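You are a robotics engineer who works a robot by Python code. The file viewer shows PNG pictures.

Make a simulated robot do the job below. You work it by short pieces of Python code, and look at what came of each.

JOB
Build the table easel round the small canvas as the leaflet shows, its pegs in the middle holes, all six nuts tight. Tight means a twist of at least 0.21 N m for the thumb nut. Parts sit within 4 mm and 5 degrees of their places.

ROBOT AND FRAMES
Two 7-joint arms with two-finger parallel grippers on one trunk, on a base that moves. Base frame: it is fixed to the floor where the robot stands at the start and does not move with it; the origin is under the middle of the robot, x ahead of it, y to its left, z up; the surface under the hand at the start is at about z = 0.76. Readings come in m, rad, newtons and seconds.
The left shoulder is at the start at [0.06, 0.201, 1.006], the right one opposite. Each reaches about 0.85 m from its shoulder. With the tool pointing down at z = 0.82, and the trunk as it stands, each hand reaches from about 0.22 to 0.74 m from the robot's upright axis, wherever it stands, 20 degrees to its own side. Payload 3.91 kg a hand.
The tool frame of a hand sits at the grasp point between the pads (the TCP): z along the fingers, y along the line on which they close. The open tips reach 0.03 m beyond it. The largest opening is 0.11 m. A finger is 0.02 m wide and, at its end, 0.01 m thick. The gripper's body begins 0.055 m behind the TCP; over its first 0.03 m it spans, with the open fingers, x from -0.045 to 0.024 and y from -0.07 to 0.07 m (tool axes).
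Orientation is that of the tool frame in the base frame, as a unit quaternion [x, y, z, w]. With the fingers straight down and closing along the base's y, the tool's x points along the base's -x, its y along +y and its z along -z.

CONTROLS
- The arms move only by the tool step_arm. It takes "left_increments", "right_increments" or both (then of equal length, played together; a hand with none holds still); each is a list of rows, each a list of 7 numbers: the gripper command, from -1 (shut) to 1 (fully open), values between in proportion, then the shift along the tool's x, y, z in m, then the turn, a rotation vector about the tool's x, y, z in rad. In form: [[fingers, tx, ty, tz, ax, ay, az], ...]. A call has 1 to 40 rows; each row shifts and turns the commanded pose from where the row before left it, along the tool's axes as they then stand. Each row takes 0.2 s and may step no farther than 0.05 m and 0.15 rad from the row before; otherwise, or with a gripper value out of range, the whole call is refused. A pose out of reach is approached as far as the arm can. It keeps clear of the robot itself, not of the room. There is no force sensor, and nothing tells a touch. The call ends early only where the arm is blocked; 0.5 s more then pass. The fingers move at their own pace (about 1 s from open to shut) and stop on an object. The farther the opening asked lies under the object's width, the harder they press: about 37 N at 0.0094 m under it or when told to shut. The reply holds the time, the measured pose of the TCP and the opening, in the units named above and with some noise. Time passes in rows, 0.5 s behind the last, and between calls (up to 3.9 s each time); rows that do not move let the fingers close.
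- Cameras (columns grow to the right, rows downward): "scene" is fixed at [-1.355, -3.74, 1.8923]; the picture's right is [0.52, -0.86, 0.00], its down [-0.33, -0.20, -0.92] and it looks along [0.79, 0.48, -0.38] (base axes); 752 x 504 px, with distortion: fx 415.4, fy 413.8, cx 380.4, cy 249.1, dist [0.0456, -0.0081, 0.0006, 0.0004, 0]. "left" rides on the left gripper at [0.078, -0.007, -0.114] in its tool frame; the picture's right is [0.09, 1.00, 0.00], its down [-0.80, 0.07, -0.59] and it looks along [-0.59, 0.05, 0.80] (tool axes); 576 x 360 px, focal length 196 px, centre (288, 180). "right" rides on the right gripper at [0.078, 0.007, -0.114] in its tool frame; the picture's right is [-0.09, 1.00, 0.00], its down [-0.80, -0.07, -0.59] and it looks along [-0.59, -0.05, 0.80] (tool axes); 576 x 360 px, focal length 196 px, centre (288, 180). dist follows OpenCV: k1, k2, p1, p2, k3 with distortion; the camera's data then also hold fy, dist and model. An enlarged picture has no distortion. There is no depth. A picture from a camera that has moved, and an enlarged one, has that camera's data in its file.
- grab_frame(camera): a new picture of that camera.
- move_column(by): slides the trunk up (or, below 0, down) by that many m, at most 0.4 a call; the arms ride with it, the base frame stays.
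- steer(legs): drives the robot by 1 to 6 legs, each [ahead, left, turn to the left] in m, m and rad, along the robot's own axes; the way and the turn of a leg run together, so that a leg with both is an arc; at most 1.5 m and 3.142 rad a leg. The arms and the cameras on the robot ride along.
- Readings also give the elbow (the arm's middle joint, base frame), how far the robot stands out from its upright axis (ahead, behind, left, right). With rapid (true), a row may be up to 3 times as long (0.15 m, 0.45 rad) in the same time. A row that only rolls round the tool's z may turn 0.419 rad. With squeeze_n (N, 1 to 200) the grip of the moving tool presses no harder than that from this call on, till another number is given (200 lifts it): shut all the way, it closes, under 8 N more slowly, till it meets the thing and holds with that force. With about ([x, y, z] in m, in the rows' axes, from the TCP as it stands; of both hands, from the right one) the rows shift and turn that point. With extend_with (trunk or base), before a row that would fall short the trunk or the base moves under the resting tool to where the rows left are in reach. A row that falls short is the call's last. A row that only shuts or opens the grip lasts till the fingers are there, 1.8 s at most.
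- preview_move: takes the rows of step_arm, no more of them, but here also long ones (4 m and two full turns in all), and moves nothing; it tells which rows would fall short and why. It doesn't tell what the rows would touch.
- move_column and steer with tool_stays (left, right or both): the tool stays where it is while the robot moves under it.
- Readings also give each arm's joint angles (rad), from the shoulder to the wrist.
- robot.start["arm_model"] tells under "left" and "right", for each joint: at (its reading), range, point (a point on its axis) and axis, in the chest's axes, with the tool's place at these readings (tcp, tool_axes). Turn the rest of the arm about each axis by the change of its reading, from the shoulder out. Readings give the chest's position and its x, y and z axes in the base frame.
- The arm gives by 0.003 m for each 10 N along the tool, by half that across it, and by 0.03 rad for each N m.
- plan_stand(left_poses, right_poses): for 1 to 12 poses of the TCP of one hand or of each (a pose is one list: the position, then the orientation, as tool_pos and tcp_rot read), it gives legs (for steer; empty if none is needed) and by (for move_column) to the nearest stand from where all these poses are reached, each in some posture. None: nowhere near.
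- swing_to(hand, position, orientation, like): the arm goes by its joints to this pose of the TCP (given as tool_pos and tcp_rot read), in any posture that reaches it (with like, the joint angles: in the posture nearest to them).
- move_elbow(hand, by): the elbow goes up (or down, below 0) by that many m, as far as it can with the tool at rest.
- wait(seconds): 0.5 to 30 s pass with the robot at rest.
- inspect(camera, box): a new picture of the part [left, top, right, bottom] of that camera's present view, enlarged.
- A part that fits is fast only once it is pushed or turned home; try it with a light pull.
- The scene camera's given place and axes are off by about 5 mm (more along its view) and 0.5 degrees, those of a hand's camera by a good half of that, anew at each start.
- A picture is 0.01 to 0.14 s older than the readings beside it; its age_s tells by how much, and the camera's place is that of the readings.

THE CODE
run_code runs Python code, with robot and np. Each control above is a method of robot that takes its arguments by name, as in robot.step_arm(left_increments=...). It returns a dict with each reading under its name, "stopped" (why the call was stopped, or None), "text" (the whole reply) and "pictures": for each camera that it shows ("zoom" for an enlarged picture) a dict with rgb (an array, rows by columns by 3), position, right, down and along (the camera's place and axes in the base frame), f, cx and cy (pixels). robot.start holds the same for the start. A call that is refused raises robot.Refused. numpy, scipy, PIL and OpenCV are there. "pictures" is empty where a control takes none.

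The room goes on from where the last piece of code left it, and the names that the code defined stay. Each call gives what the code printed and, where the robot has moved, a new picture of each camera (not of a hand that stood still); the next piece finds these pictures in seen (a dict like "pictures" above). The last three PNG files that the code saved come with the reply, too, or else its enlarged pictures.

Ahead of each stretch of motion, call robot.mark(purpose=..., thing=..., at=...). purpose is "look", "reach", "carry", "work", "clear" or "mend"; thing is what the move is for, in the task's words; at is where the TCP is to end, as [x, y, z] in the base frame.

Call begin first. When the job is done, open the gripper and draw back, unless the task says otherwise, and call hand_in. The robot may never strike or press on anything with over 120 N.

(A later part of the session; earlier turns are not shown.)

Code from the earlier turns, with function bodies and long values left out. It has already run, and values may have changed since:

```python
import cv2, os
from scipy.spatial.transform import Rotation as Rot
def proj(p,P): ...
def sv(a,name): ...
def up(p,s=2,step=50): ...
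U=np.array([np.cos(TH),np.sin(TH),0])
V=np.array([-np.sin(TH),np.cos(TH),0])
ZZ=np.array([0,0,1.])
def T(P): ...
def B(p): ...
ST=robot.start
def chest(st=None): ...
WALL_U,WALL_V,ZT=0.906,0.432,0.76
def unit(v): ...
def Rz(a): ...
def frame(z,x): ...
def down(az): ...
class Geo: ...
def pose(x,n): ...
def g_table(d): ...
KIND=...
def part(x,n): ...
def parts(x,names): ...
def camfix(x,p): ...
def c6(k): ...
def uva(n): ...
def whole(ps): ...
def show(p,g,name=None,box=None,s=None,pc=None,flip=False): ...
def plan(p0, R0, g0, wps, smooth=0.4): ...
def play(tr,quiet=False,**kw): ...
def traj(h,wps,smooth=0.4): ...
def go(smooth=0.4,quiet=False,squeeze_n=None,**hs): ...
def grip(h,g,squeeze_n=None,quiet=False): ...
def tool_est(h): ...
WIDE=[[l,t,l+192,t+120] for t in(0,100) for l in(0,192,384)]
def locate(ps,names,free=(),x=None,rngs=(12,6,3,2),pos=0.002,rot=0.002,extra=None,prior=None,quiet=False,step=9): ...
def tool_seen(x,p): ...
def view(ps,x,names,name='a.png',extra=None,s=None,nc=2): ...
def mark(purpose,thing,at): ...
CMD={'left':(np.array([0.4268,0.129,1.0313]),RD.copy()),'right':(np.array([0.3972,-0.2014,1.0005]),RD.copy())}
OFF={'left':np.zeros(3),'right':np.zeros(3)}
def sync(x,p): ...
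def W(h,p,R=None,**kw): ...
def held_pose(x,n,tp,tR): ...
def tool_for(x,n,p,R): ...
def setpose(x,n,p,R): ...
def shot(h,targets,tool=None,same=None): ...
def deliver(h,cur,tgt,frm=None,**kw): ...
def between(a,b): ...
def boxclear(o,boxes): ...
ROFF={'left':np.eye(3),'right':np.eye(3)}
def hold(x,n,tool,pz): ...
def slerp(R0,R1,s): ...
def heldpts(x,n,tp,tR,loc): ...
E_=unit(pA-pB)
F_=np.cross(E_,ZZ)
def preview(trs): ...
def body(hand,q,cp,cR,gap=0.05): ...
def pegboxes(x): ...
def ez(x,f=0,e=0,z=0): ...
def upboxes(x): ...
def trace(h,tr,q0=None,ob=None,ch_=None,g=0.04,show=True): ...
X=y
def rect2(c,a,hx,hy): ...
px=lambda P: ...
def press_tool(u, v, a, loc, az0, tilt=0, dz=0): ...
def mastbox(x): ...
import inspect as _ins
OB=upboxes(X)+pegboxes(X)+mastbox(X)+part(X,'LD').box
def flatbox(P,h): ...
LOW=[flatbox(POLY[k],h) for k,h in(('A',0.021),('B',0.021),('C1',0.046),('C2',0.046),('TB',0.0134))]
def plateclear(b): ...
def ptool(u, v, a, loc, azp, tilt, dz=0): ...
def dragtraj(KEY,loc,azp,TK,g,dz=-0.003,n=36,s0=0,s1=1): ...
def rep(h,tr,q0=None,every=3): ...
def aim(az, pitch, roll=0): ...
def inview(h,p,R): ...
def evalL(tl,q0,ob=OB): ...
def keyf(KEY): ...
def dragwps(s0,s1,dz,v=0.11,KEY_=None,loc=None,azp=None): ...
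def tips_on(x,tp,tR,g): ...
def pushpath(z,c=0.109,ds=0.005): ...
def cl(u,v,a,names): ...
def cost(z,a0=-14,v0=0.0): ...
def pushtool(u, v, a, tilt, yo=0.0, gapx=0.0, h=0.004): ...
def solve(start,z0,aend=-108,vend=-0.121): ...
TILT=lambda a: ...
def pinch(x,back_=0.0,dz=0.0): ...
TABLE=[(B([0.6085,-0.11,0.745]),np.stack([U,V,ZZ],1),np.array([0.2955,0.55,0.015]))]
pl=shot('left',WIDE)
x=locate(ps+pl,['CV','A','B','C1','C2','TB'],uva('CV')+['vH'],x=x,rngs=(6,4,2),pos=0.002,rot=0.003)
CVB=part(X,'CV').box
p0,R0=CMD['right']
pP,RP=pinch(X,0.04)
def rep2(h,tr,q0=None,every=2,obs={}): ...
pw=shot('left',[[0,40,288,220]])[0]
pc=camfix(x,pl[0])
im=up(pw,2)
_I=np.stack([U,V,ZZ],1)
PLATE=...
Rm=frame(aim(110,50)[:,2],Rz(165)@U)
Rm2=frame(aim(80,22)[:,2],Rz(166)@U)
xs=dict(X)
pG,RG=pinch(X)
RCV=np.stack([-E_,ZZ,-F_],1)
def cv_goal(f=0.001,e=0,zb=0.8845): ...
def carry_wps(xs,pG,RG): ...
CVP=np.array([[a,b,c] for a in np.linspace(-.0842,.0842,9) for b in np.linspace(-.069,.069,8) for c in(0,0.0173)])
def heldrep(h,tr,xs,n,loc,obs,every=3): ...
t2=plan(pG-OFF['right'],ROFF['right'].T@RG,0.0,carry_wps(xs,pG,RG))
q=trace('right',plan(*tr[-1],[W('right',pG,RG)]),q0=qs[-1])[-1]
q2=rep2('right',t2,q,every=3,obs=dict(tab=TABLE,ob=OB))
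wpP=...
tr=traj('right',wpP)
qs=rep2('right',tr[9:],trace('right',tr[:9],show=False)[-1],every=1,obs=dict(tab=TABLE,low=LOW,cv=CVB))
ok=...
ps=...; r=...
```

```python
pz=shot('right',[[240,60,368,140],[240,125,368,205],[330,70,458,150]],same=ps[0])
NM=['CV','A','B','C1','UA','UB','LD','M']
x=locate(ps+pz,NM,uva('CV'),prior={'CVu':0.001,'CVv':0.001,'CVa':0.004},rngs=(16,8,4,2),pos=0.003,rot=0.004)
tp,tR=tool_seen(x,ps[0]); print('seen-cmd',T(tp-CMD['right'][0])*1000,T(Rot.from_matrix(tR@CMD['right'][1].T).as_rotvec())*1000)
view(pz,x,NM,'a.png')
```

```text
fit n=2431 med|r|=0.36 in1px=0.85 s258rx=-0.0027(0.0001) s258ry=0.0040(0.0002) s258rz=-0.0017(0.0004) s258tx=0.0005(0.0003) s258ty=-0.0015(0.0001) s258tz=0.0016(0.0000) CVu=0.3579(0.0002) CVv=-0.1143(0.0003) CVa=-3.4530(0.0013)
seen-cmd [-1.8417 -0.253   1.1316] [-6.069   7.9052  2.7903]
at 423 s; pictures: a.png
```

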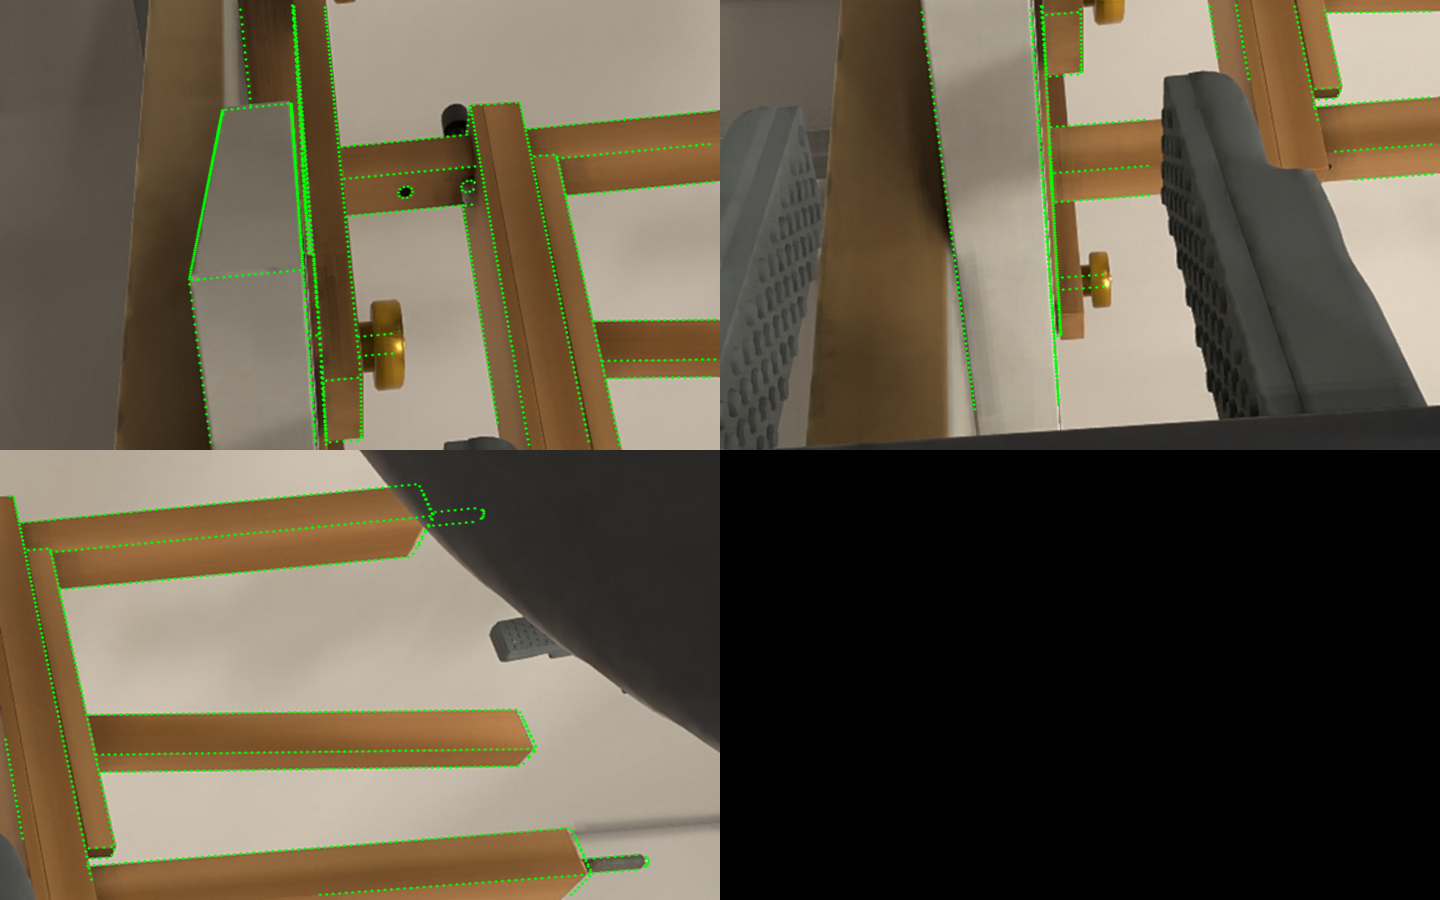

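```python
sync(x,ps[0]); X.update({k:x[k] for k in uva('CV')}); X['vH']=0.1384
GX=0.057; pG,RG=pinch(X,dz=0.0004)
r=go(right=[W('right',pG,RG,v=0.09,g=0.034)],quiet=True)
r=grip('right',0.009)
ps=shot('right',[[240,60,368,140],[240,125,368,205],[330,70,458,150]])
x=locate(ps,NM,uva('CV'),prior={'CVu':0.001,'CVv':0.001,'CVa':0.004},rngs=(16,8,4,2),pos=0.002,rot=0.004)
tp,tR=tool_seen(x,ps[0]); print('seen-cmd',T(tp-CMD['right'][0])*1000,T(Rot.from_matrix(tR@CMD['right'][1].T).as_rotvec())*1000)
view(ps,x,NM,'a.png')
```

```text
right t=426.4 T [ 0.2798 -0.1753  0.7683] err mm [-0.5 -0.5  0.4] rot mrad [-3.4  7.2  8.5] gap 0.0145 q [ 1.94  1.75  0.5   1.85 -0.36  0.88 -1.01]
fit n=1207 med|r|=0.36 in1px=0.86 s260rx=-0.0021(0.0002) s260ry=-0.0002(0.0003) s260rz=-0.0005(0.0005) s260tx=0.0005(0.0003) s260ty=0.0016(0.0002) s260tz=-0.0016(0.0000) CVu=0.3578(0.0003) CVv=-0.1139(0.0003) CVa=-3.4536(0.0013)
seen-cmd [-0.9964  1.1152 -0.6321] [-5.4648  7.3506  7.9679]
at 426 s; pictures: scene, right, a.png
```

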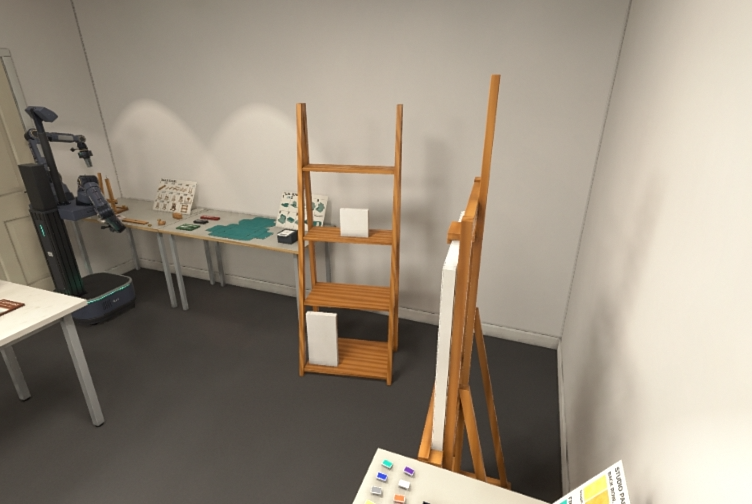

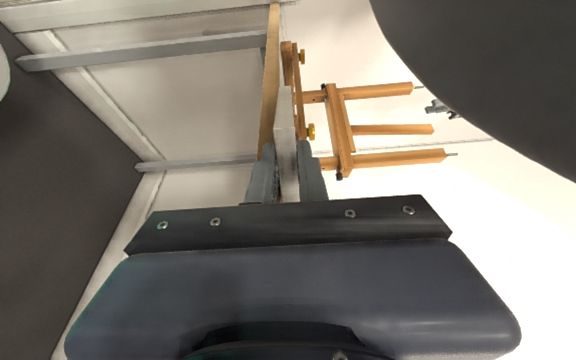

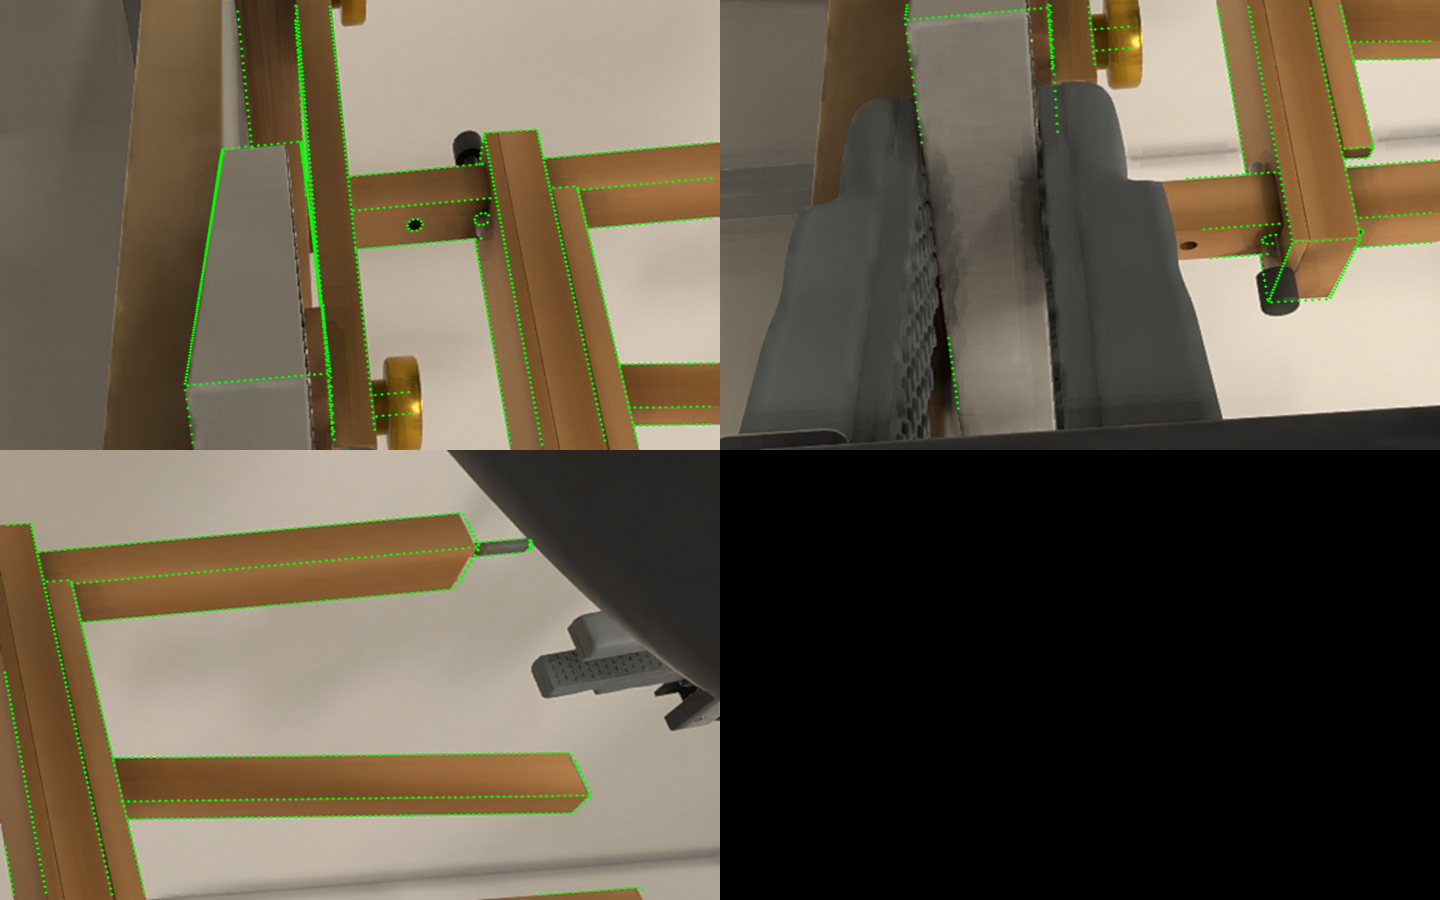

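```python
x['vT']=0.0148
x=locate(ps,NM,uva('CV')+['vT'],x=x,prior={'CVu':0.001,'CVv':0.001,'CVa':0.004},rngs=(4,2),pos=0.002,rot=0.004)
sync(x,ps[0]); X.update({k:x[k] for k in uva('CV')+['vT']}); hold(X,'CV',tool_seen(x,ps[0]),pose(X,'CV'))
print(held_pose(X,'CV',np.zeros(3),np.eye(3)))
pG,RG=tool_seen(x,ps[0])
pE,RE=tool_for(X,'CV',*cv_goal(-0.036,0,0.908))
wpC=[W('right',pG+0.028*ZZ-0.012*V-0.004*U,RG,v=0.1,g=0.005,gnow=True),W('right',B([0.285,-0.255,0.82]),frame(aim(73,4)[:,2],RG[:,0])),W('right',B([0.36,-0.28,0.865]),frame(aim(77,20)[:,2],RG[:,0])),W('right',B([0.42,-0.28,0.96]),frame(aim(90,62)[:,2],Rz(180)@U)),
      W('right',B([0.445,-0.23,1.055]),down(250)),W('right',pE-0.025*F_-0.13*E_+0.012*ZZ,RE),W('right',pE-0.012*F_-0.03*E_+0.01*ZZ,RE),W('right',pE,RE,v=0.12)]
tr=traj('right',wpC); q2=rep2('right',tr,every=2,obs=dict(tab=TABLE,ob=OB)); heldrep('right',tr,X,'CV',CVP,dict(tab=TABLE,low=LOW,ob=OB,pl=PLATE)); preview({'right':tr})
```

```text
fit n=1258 med|r|=0.35 in1px=0.88 s260rx=-0.0016(0.0002) s260ry=-0.0006(0.0003) s260rz=-0.0009(0.0005) s260tx=0.0004(0.0003) s260ty=0.0018(0.0002) s260tz=-0.0018(0.0001) CVu=0.3572(0.0003) CVv=-0.1140(0.0004) CVa=-3.4515(0.0014) vT=0.0143(0.0001)
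(array([-0.0563, -0.0072,  0.0802]), array([[ 1.    ,  0.0032, -0.0006],
       [ 0.0006,  0.0013,  1.    ],
       [ 0.0032, -1.    ,  0.0013]]))
0 [ 0.28  -0.177  0.773] e0.000 dq0.01 [ 1.95  1.75  0.51  1.86 -0.35  0.89 -1.01] pl 0.053 hous/2 tab 0.008 box/0 ob 0.231 fing/5
2 [ 0.279 -0.205  0.801] e0.000 dq0.08 [ 1.96  1.63  0.56  1.93 -0.33  0.91 -0.98] pl 0.023 hous/2 tab 0.022 box/0 ob 0.242 fing/5
4 [ 0.305 -0.261  0.832] e0.000 dq0.10 [ 1.9   1.43  0.68  1.98 -0.26  0.92 -0.86] pl 0.019 hous/2 tab 0.024 hous/0 ob 0.258 fing/5
6 [ 0.361 -0.28   0.87 ] e0.000 dq0.13 [ 1.7   1.19  0.8   2.08 -0.23  0.76 -0.64] pl 0.055 cam/2 tab 0.079 hous/0 ob 0.241 fing/5
8 [ 0.385 -0.281  0.903] e0.000 dq0.14 [ 1.52  0.92  0.84  2.18 -0.24  0.63 -0.45] pl 0.058 cam/2 tab 0.109 fing/0 ob 0.233 fing/5
10 [ 0.406 -0.281  0.937] e0.000 dq0.13 [ 1.28  0.65  0.83  2.22 -0.28  0.59 -0.25] pl 0.087 cam/2 tab 0.141 fing/0 ob 0.233 fing/5
12 [ 0.422 -0.278  0.966] e0.000 dq0.10 [ 1.04  0.49  0.78  2.2  -0.37  0.66 -0.09] pl 0.125 cam/2 tab 0.170 fing/0 ob 0.235 fing/5
14 [ 0.428 -0.268  0.986] e0.000 dq0.05 [ 0.94  0.44  0.82  2.18 -0.45  0.76 -0.13] pl 0.148 fing/1 tab 0.190 fing/0 ob 0.231 hous/2
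16 [ 0.433 -0.258  1.006] e0.000 dq0.05 [ 0.85  0.41  0.87  2.16 -0.54  0.85 -0.2 ] pl 0.150 fing/1 tab 0.211 fing/0 ob 0.215 hous/2
18 [ 0.438 -0.247  1.026] e0.000 dq0.04 [ 0.76  0.39  0.92  2.15 -0.62  0.94 -0.28] pl 0.156 fing/1 tab 0.232 fing/0 ob 0.205 box/2
20 [ 0.443 -0.237  1.045] e0.000 dq0.05 [ 0.68  0.37  0.97  2.13 -0.69  1.03 -0.37] pl 0.166 fing/1 tab 0.254 fing/0 ob 0.190 box/2
22 [ 0.445 -0.197  1.059] e0.000 dq0.10 [ 0.52  0.43  1.01  2.11 -0.76  1.11 -0.41] pl 0.172 fing/0 tab 0.269 fing/0 ob 0.156 box/2
24 [ 0.444 -0.124  1.067] e0.000 dq0.12 [ 0.28  0.59  1.02  2.03 -0.83  1.21 -0.41] pl 0.167 fing/0 tab 0.277 fing/0 ob 0.089 box/3
26 [ 0.442 -0.049  1.07 ] e0.000 dq0.13 [ 0.03  0.75  0.99  1.91 -0.87  1.27 -0.35] pl 0.166 fing/0 tab 0.279 fing/0 ob 0.033 fing/2
28 [0.442 0.019 1.065] e0.000 dq0.09 [-0.17  0.89  0.93  1.76 -0.91  1.3  -0.25] pl 0.164 fing/0 tab 0.275 fing/0 ob 0.007 fing/2
30 [0.447 0.042 1.058] e0.000 dq0.02 [-0.23  0.95  0.9   1.69 -0.93  1.31 -0.24] pl 0.165 fing/0 tab 0.268 fing/0 ob 0.020 fing/2
{'tab': (0.038, 3), 'low': (0.031, 3), 'ob': (0.017, 30), 'pl': (0.051, 4)}
every row is in reach
at 426 s; pictures: scene
```

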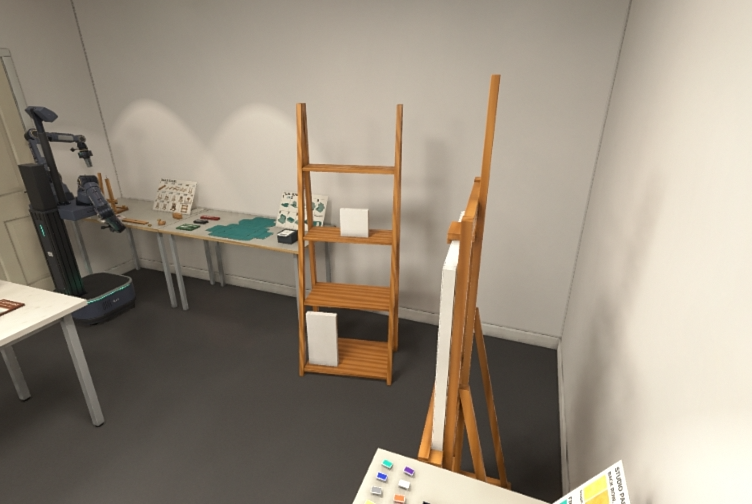

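```python
wpC=wpC[:5]+[W('right',pE-0.034*F_-0.13*E_+0.012*ZZ,RE),W('right',pE-0.026*F_-0.015*E_+0.008*ZZ,RE),W('right',pE,RE,v=0.1)]
tr=traj('right',wpC); q2=trace('right',tr,ob=OB); heldrep('right',tr,X,'CV',CVP,dict(tab=TABLE,low=LOW,ob=OB,pl=PLATE))
mark('carry','canvas',tool_for(X,'CV',*cv_goal())[0])
r=play({'right':tr})
setpose(X,'CV',*held_pose(X,'CV',*tool_est('right')))
ps=shot('right',WIDE); pl=shot('left',WIDE)
NE=['CV','A','B','C1','C2','UA','UB','LD','M']
show(whole(ps),parts(X,NE),'a.png',box=[300,0,1400,660]); show(whole(pl),parts(X,NE),'b.png',box=[400,0,1200,660])
```

```text
right 32 e 0.0001 dq 0.14 wall 0.346 box/left@31 obst 0.018 fing/2@29 q [-0.23  0.95  0.9   1.69 -0.92  1.31 -0.24] q4max 2.22 |q7|max 1.01 q2min 0.37 [ 0.44 -0.26  1.32]
{'tab': (0.038, 3), 'low': (0.031, 3), 'ob': (0.017, 31), 'pl': (0.051, 4)}
right t=434.0 T [0.4461 0.0446 1.0589] err mm [-0.4  2.3  0.5] rot mrad [1.1 0.5 2.3] gap 0.0139 q [-0.24  0.94  0.9   1.69 -0.92  1.31 -0.24]
at 434 s; pictures: scene, right, a.png, b.png
```

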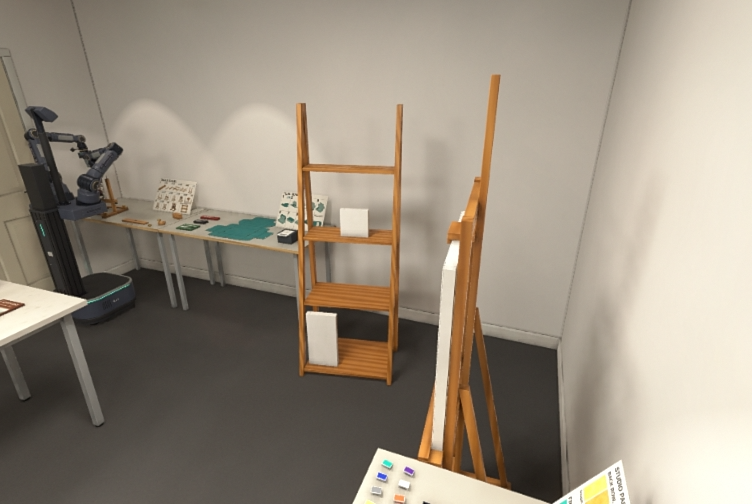

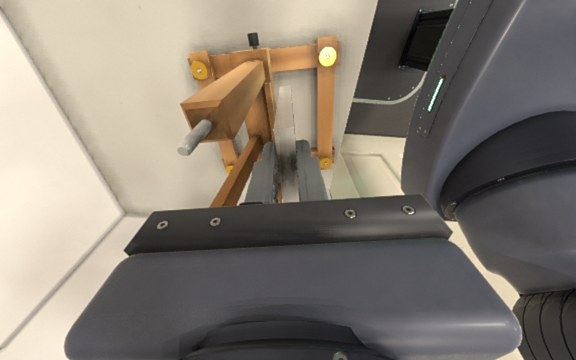

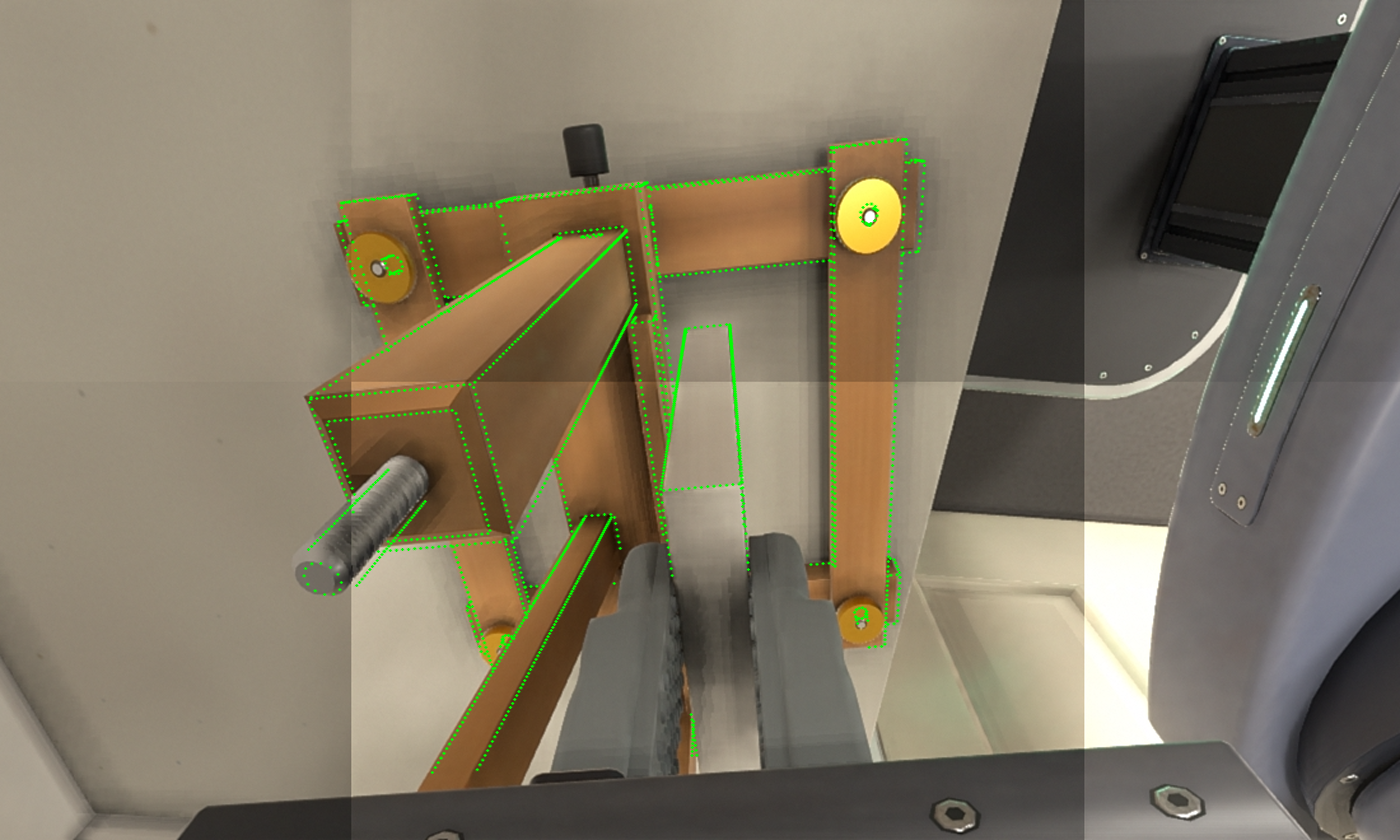

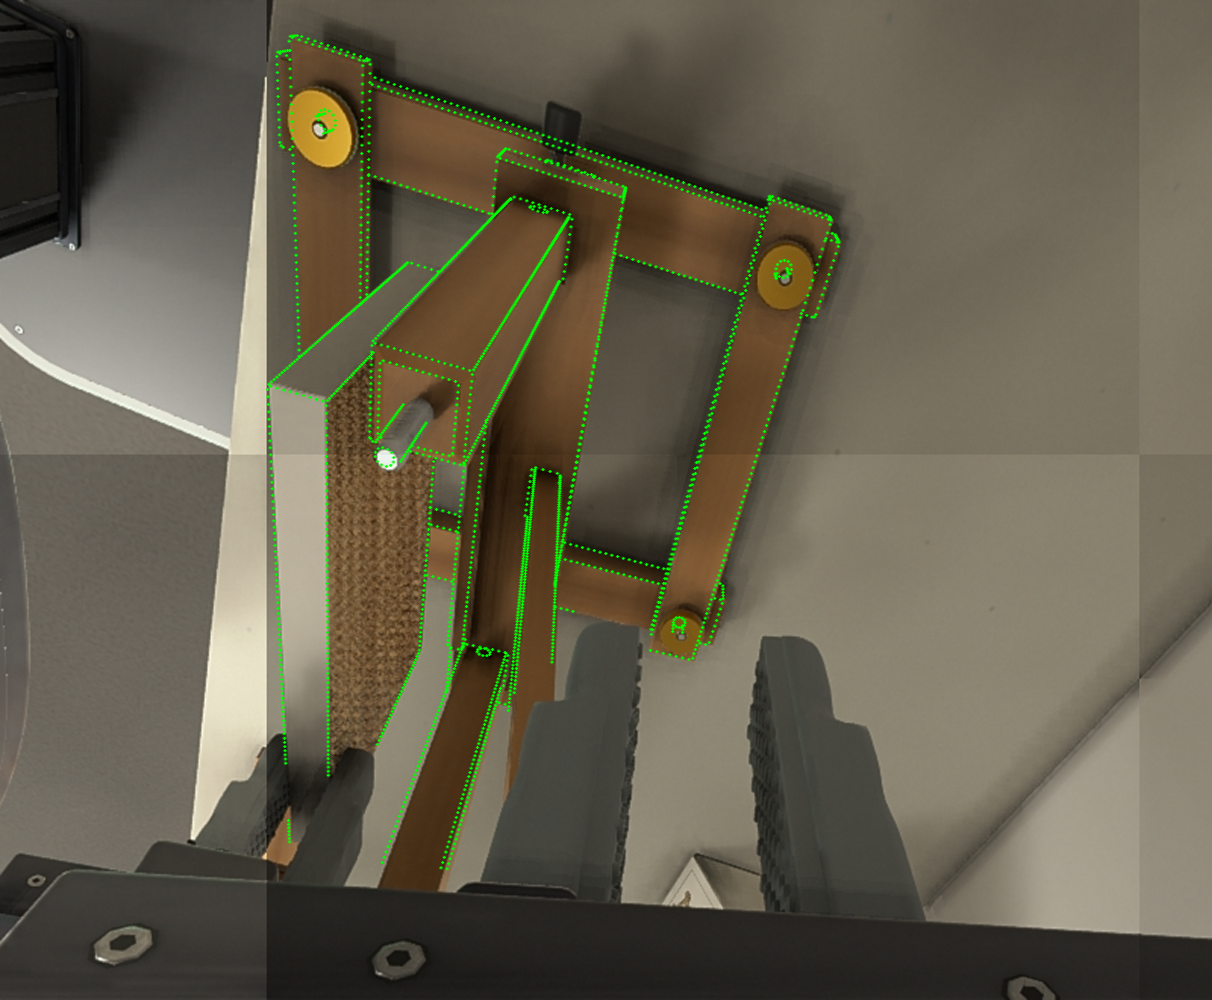

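```python
def wgeo(x,n): 
    # part n with a small world-frame change about its stored pose
    p,R=BASE[n]; return KIND[n](x).at(*wpose(x,n))
def wpose(x,n):
    p,R=BASE[n]; k=n+'w'; return p+np.array([x[k+'tx'],x[k+'ty'],x[k+'tz']]),Rot.from_rotvec([x[k+'rx'],x[k+'ry'],x[k+'rz']]).as_matrix()@R
BASE={}
def fit6(pics,loose,fixed,x=None,pt=0.003,pr=0.02,rngs=(12,6,3,2),pos=0.002,rot=0.003,free=(),prior={},base=None,quiet=True):
    x=dict(x or X); pri=dict(prior); fr=list(free)
    for n in loose:
        BASE[n]=(base or {}).get(n) or pose(x,n)
        for i,k in enumerate(c6(n+'w')): x[k]=0.; pri.setdefault(k,pr if i<3 else pt); fr.append(k)
    def ex(x,p):
        g=Geo()
        for n in loose: g=g+wgeo(x,n)
        return g
    x=locate(pics,fixed,fr,x=x,extra=ex,prior=pri,rngs=rngs,pos=pos,rot=rot,quiet=quiet)
    return x,ex
def EZ(P): 
    d=np.asarray(P)-ez(X,0,0,0); return np.array([d@F_,d@E_,d[2]])
def dE(d): return np.array([d@F_,d@E_,d[2]])
def cvrep(p,R):
    print('canvas centre F,E,z',(EZ(p+R[:,2]*X['vT']/2)*1000).round(1),'rot mrad (F,E,z)',(dE(Rot.from_matrix(R@RCV.T).as_rotvec())*1000).round(1))
FIX=['A','B','C1','C2','UA','UB','LD','M']
x,ex_=fit6(ps+pl,['CV'],FIX,base={'CV':held_pose(X,'CV',*tool_est('right'))},quiet=False)
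cvrep(*wpose(x,'CV')); cvrep(*BASE['CV'])
tp,tR=tool_seen(x,ps[0]); print('seen-cmd',T(tp-CMD['right'][0])*1000,T(Rot.from_matrix(tR@CMD['right'][1].T).as_rotvec())*1000)
show(whole(ps),parts(x,FIX)+ex_(x,None),'a.png',pc=camfix(x,whole(ps)),box=[500,50,1100,650]); show(whole(pl),parts(x,FIX)+ex_(x,None),'b.png',pc=camfix(x,whole(pl)),box=[500,50,1000,650])
```

```text
fit n=2126 med|r|=0.35 in1px=0.85 s261rx=0.0003(0.0002) s261ry=0.0037(0.0002) s261rz=-0.0025(0.0004) s261tx=-0.0006(0.0001) s261ty=0.0001(0.0001) s261tz=0.0009(0.0001) s262rx=0.0006(0.0003) s262ry=0.0006(0.0003) s262rz=-0.0048(0.0003) s262tx=-0.0002(0.0001) s262ty=-0.0002(0.0002) s262tz=-0.0002(0.0002) CVwrx=0.0040(0.0015) CVwry=0.0029(0.0007) CVwrz=-0.0037(0.0007) CVwtx=-0.0013(0.0001) CVwty=0.0012(0.0001) CVwtz=-0.0005(0.0002)
canvas centre F,E,z [-35.9   2.  977. ] rot mrad (F,E,z) [ 9.7 -6.1 -9. ]
canvas centre F,E,z [-35.1   0.4 977.5] rot mrad (F,E,z) [ 5.  -7.4 -5.3]
seen-cmd [-1.8279  1.6763  0.1967] [ 2.0205  4.0858 -0.1984]
at 434 s; pictures: a.png, b.png
```

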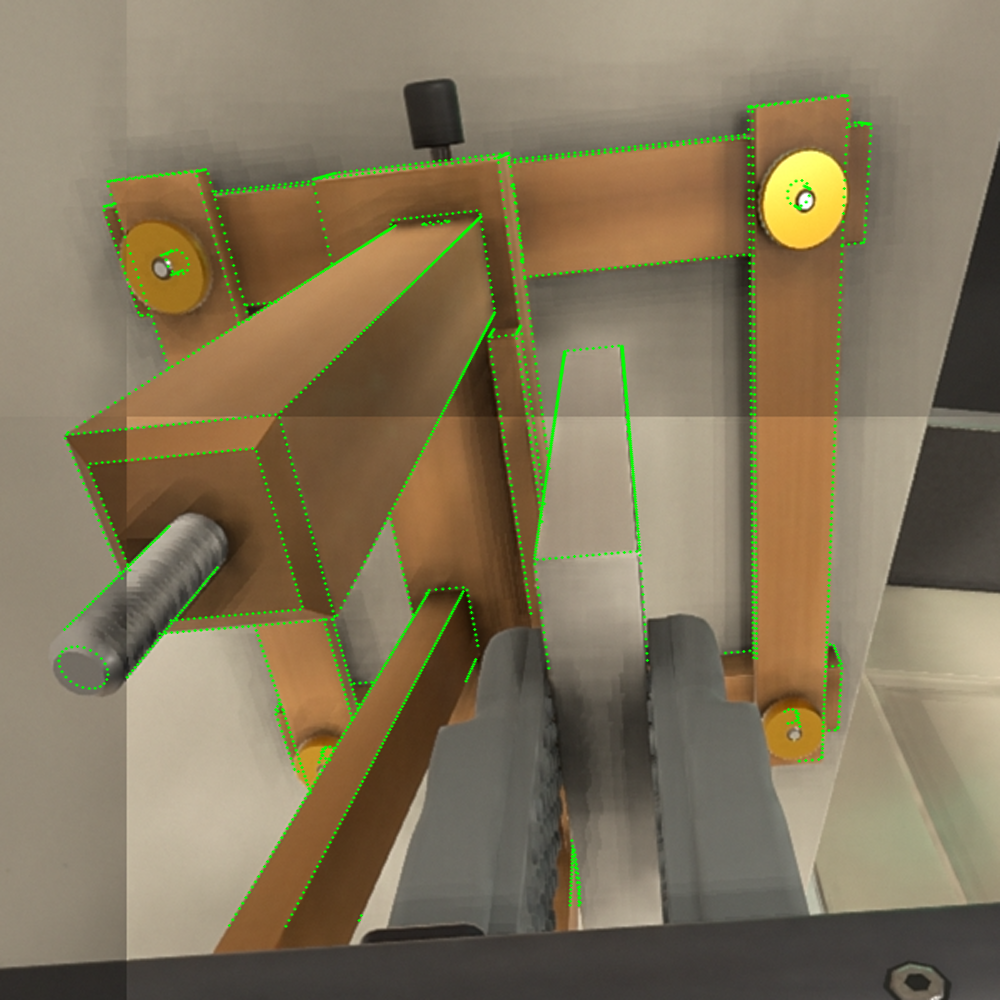

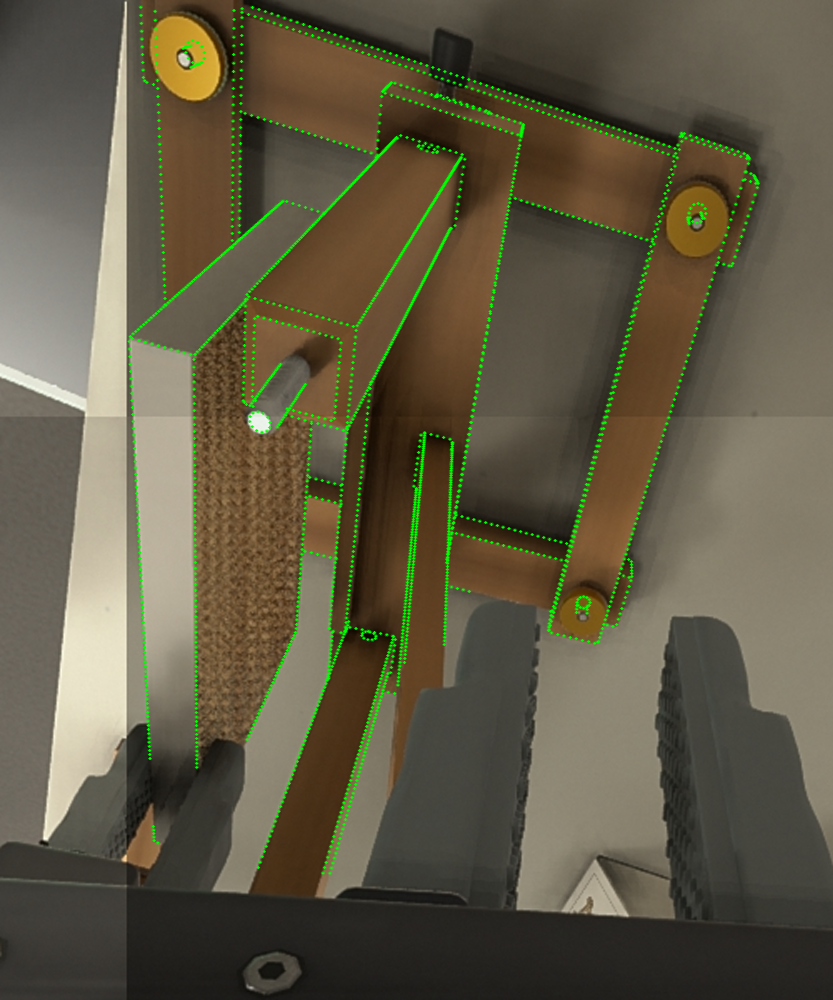

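```python
cur=wpose(x,'CV'); frm=CMD['right']
def cv_at(f,zb,tilt=0.0,e=0.0):
    R=Rot.from_rotvec(E_*tilt).as_matrix()@RCV
    return ez(X,f,e,zb)+R[:,1]*X['vH']/2-R[:,2]*X['vT']/2,R
print(dE(cv_at(0,0.9,0.025)[1][:,1]))
wp=[deliver('right',cur,cv_at(-0.022,0.907),v=0.06),deliver('right',cur,cv_at(0.001,0.9055,0.01),v=0.06),deliver('right',cur,cv_at(0.001,0.897,0.02),v=0.04),deliver('right',cur,cv_at(0.001,0.8843,0.026),v=0.03)]
tr=traj('right',wp); hold(X,'CV',tool_seen(x,ps[0]),cur); sync(x,ps[0]); sync(x,pl[0])
trace('right',tr,ob=OB); heldrep('right',[tr[0]]*3+tr[:-3],X,'CV',CVP,dict(ob=OB))
r=play({'right':tr})
ps=shot('right',WIDE); pl=shot('left',WIDE)
x,ex_=fit6(ps+pl,['CV'],FIX,base={'CV':held_pose(X,'CV',*tool_est('right'))},quiet=False)
cvrep(*wpose(x,'CV')); cvrep(*BASE['CV']); cvrep(*cv_at(0.001,0.8846,0.026))
show(whole(ps),parts(x,FIX)+ex_(x,None),'a.png',pc=camfix(x,whole(ps)),box=[500,50,1100,650]); show(whole(pl),parts(x,FIX)+ex_(x,None),'b.png',pc=camfix(x,whole(pl)),box=[500,50,1000,650])
```

```text
[ 0.025  -0.      0.9997]
right 9 e 0.0002 dq 0.04 wall 0.339 wrist/left@8 obst 0.004 box/6@8 q [-0.23  1.04  0.85  1.55 -0.95  1.34 -0.36] q4max 1.68 |q7|max 0.36 q2min 0.95 [ 0.45 -0.25  1.3 ]
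{'ob': (0.0, 8)}
right t=436.1 T [0.4871 0.05   1.0381] err mm [-0.9  1.9  2.8] rot mrad [2.1 1.8 1.9] gap 0.0139 q [-0.24  1.03  0.84  1.55 -0.94  1.33 -0.36]
fit n=1780 med|r|=0.44 in1px=0.81 s263rx=0.0008(0.0002) s263ry=0.0025(0.0002) s263rz=-0.0017(0.0004) s263tx=0.0002(0.0000) s263ty=-0.0011(0.0000) s263tz=0.0011(0.0001) s264rx=0.0050(0.0003) s264ry=0.0027(0.0003) s264rz=-0.0028(0.0005) s264tx=0.0015(0.0001) s264ty=-0.0024(0.0002) s264tz=0.0010(0.0002) CVwrx=0.0028(0.0055) CVwry=0.0005(0.0021) CVwrz=0.0047(0.0015) CVwtx=0.0006(0.0002) CVwty=-0.0022(0.0006) CVwtz=0.0005(0.0007)
canvas centre F,E,z [  2.6  -2.3 954. ] rot mrad (F,E,z) [ 2.4 23.2  6.9]
canvas centre F,E,z [  2.9  -0.  953.4] rot mrad (F,E,z) [-0.3 23.7  2.3]
canvas centre F,E,z [  2.8  -0.  953.8] rot mrad (F,E,z) [-0. 26.  0.]
at 437 s; pictures: scene, right, a.png, b.png
```

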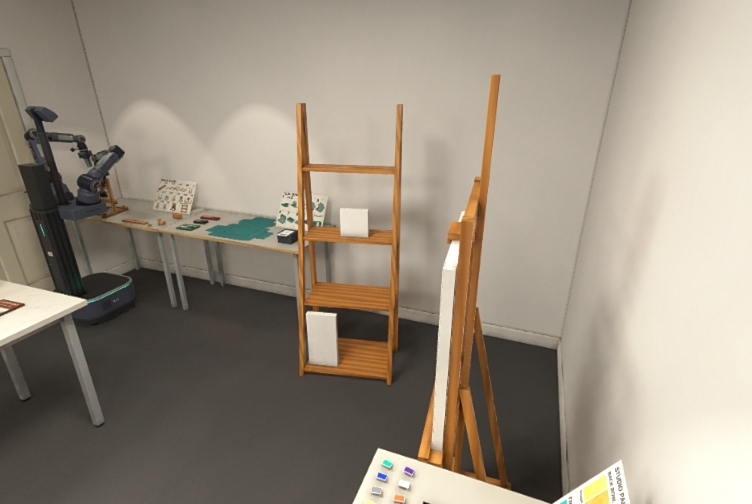

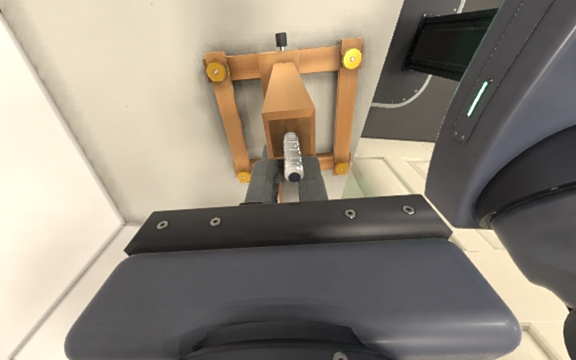

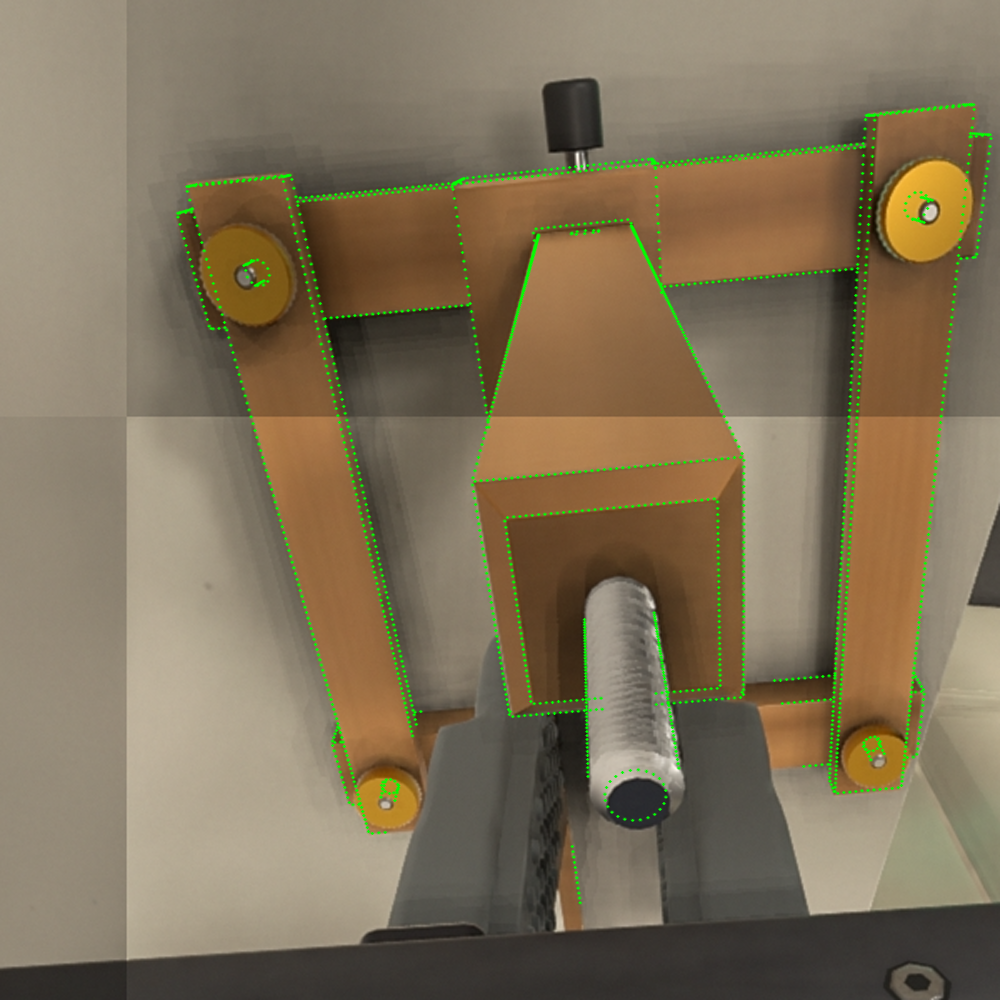

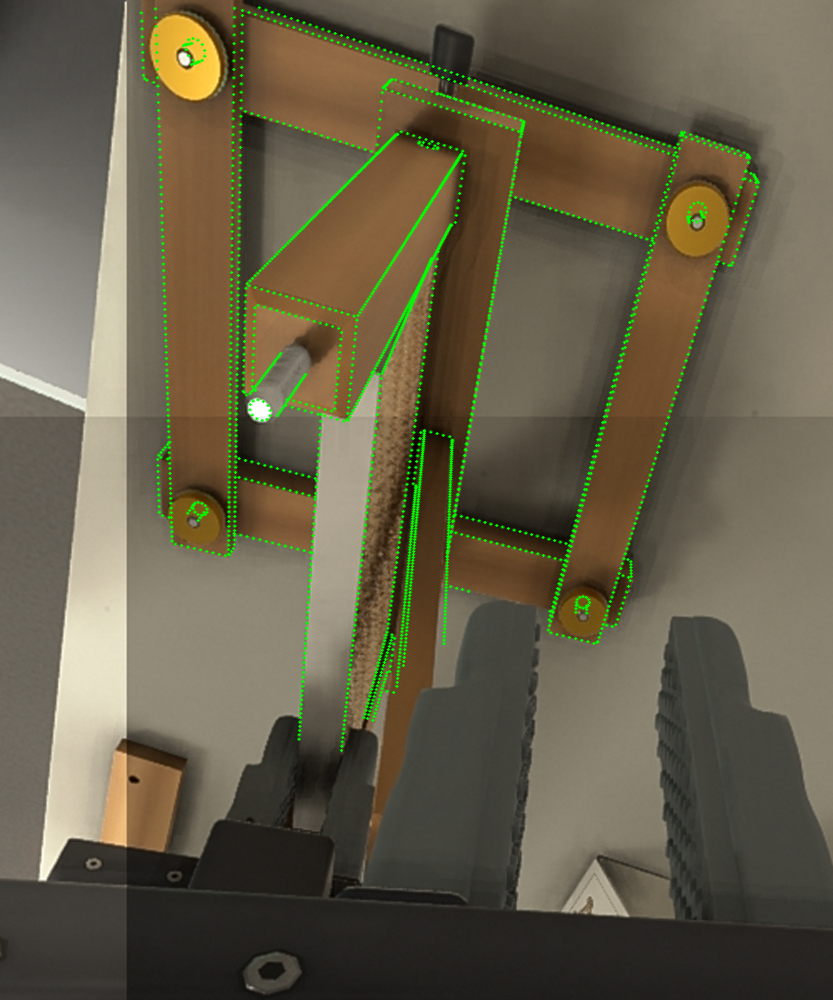

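```python
setpose(X,'CV',*cv_at(0.001,0.8846,0.028))
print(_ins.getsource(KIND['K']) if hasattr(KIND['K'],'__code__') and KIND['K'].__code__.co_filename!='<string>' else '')
RK=np.stack([E_,F_,-ZZ],1); print(np.linalg.det(RK))
def k_tool(pz,tip,d,cam):
    # tip: fingertip centre in clamp axes (y,z); d: tool direction in clamp axes (y,z); cam: +1/-1 side
    p,R=pz; z=unit(R@np.array([0,*d])); y=R[:,0]*cam; Rt=np.stack([np.cross(y,z),y,z],1)
    return p+R@np.array([0,*tip])-0.031*z,Rt
def k_mid(u,v,az,dz=0):
    h=Rz(az)@U; R=np.stack([np.cross(-ZZ,h),-ZZ,h],1); return B([u,v,ZT+X['kB']+dz])-h*X['kH']/2,R
def k_goal(zb,f=None,e=0): return ez(X,X['mO'] if f is None else f,e,zb+X['kH']),RK
SMALL=[(B([X[n+'u'],X[n+'v'],ZT+0.007]),_I,np.array([0.013,0.013,0.007])) for n in('N3','N4')]+[flatbox(rect2((X['BLu'],X['BLv']),X['BLa'],X['bL']/2,X['bW']/2),0.04)]
OB=upboxes(X)+pegboxes(X)+mastbox(X)+part(X,'LD').box+part(X,'CV').box
def kplan(beta,cam,mid=(0.52,-0.30,-115)):
    b=np.radians(beta); d1=(np.cos(b),-np.sin(b)); d2=(np.sin(b),np.cos(b))
    t1=k_tool(pose(X,'K'),(-0.003,0.0105),d1,cam); s1=k_tool(k_mid(*mid),(-0.003,0.0105),d1,cam)
    t2=k_tool(k_mid(*mid),(-0.005,0.009),d2,cam); f0=k_tool(k_goal(1.125,0.04),(-0.005,0.009),d2,cam); f1=k_tool(k_goal(1.023),(-0.005,0.009),d2,cam)
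    return t1,s1,t2,f0,f1
p0,R0=CMD['right']; qL=np.array(ST['left_joint angles']); bL=body('left',qL,*chest(),0.02)
for beta,cam in((55,1),(55,-1),(45,1),(45,-1)):
    t1,s1,t2,f0,f1=kplan(beta,cam); print('beta',beta,'cam',cam,'x.z',t1[1][2,0].round(2),f1[1][2,0].round(2))
    legs=[[dict(p=p0+0.03*ZZ,g=0.03),dict(p=p0+0.04*ZZ-0.06*F_),W('right',B([0.44,-0.22,1.02]),down(200) if t1[1][2,0]<0 else down(-70)),W('right',t1[0]+0.04*ZZ,t1[1],g=0.075),W('right',*t1)],
      [W('right',t1[0]+0.04*ZZ,slerp(t1[1],s1[1],0.1)),W('right',s1[0]+0.03*ZZ,s1[1]),W('right',*s1)],[W('right',*t2)],
      [W('right',t2[0]+0.06*ZZ,slerp(t2[1],f0[1],0.1)),W('right',B([0.46,-0.15,1.14]),slerp(t2[1],f0[1],0.7)),W('right',f0[0]+0.02*ZZ,f0[1]),W('right',*f0)],[W('right',*f1)]]
    st=(p0,R0,0.005); q=np.array(ST['right_joint angles'])
    for L in legs:
        tr=plan(*st,L); qs=trace('right',tr,q0=q,ob=OB+LOW+SMALL+PLATE+TABLE if False else OB+LOW+SMALL+TABLE); st=tr[-1]; q=qs[-1]
        print('     arms %.3f %s'%min(between(body('right',q_,*chest(),0.06),bL) for q_ in qs[::2]),'q6min %.2f'%qs[:,5].min())
```

```text
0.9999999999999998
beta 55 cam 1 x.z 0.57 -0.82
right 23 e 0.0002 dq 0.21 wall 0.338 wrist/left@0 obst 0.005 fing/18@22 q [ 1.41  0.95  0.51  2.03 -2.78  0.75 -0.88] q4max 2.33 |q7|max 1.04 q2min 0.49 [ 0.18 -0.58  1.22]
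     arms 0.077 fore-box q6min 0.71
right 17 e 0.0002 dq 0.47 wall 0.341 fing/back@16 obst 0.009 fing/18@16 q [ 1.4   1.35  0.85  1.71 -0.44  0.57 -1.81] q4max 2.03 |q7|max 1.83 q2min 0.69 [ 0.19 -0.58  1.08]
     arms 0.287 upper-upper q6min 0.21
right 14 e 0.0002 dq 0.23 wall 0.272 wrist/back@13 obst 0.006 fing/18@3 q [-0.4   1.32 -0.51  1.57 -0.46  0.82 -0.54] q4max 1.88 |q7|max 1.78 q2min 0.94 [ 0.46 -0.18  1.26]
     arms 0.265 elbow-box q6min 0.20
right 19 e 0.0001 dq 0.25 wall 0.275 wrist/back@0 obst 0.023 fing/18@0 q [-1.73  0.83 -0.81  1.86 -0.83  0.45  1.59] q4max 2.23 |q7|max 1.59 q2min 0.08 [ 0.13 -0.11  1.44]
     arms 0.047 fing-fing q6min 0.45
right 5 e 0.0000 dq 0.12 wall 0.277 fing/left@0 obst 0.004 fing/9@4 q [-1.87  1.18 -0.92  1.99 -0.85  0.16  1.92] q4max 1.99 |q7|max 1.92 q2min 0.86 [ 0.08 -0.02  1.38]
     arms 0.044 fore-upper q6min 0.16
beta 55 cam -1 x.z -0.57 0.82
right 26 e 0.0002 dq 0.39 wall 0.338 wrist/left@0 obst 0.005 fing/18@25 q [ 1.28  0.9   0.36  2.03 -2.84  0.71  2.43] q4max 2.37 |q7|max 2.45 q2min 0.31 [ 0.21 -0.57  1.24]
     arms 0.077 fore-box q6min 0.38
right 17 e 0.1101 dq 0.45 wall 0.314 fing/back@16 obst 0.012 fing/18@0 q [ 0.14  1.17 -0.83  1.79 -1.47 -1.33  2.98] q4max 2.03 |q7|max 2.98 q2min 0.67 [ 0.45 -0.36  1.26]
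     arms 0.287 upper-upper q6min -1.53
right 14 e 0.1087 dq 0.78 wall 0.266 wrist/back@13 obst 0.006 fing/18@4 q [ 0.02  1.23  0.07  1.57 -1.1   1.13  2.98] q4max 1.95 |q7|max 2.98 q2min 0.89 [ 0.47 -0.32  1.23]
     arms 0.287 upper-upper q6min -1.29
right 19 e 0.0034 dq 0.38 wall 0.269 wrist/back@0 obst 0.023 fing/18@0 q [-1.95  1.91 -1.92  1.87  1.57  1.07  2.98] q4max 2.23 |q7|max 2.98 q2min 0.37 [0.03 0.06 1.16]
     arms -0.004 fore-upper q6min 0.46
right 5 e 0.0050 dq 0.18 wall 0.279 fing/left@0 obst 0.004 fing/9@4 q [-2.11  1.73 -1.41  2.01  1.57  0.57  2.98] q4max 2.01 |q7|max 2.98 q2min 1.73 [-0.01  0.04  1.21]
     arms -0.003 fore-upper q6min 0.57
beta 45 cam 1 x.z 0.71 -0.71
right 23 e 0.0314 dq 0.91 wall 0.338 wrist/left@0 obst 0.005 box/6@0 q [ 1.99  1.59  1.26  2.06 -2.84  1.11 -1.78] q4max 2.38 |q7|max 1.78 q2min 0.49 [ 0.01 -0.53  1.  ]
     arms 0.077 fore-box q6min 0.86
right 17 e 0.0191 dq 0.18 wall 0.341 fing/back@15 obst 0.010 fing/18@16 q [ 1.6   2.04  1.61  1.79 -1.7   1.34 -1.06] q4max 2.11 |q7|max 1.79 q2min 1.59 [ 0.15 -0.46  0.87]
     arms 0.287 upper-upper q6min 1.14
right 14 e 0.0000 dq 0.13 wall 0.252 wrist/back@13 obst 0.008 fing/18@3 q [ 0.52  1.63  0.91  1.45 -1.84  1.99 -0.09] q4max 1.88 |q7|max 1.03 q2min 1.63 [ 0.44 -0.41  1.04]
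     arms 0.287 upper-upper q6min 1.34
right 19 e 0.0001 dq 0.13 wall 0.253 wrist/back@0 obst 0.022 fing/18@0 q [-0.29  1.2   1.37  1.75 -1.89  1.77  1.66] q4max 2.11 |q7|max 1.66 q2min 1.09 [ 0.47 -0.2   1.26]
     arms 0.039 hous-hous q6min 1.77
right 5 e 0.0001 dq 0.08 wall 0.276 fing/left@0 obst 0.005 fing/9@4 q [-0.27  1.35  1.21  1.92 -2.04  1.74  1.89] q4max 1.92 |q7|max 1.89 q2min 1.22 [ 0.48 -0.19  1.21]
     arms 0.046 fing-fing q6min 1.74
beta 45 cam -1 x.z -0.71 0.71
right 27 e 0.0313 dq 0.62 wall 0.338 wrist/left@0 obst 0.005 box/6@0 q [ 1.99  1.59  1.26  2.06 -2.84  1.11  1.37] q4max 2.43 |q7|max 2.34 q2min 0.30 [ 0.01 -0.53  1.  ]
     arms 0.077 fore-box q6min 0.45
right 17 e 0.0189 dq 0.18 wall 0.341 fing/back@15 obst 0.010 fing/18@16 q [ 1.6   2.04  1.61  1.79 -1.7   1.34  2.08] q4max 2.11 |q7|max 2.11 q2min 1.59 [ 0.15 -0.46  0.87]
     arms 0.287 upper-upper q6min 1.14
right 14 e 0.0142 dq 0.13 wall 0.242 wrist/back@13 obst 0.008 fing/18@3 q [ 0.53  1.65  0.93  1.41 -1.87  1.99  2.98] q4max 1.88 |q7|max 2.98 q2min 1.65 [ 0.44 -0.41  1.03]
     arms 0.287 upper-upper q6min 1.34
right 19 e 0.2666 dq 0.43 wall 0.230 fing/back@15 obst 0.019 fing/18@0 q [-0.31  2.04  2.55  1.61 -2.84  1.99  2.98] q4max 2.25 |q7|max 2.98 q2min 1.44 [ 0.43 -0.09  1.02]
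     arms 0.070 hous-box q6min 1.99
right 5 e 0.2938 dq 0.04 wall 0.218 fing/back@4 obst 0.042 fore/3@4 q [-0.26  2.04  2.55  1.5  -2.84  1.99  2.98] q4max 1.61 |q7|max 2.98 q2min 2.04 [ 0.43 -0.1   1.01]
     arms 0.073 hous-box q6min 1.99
at 437 s; pictures: none, as the robot has not moved
```

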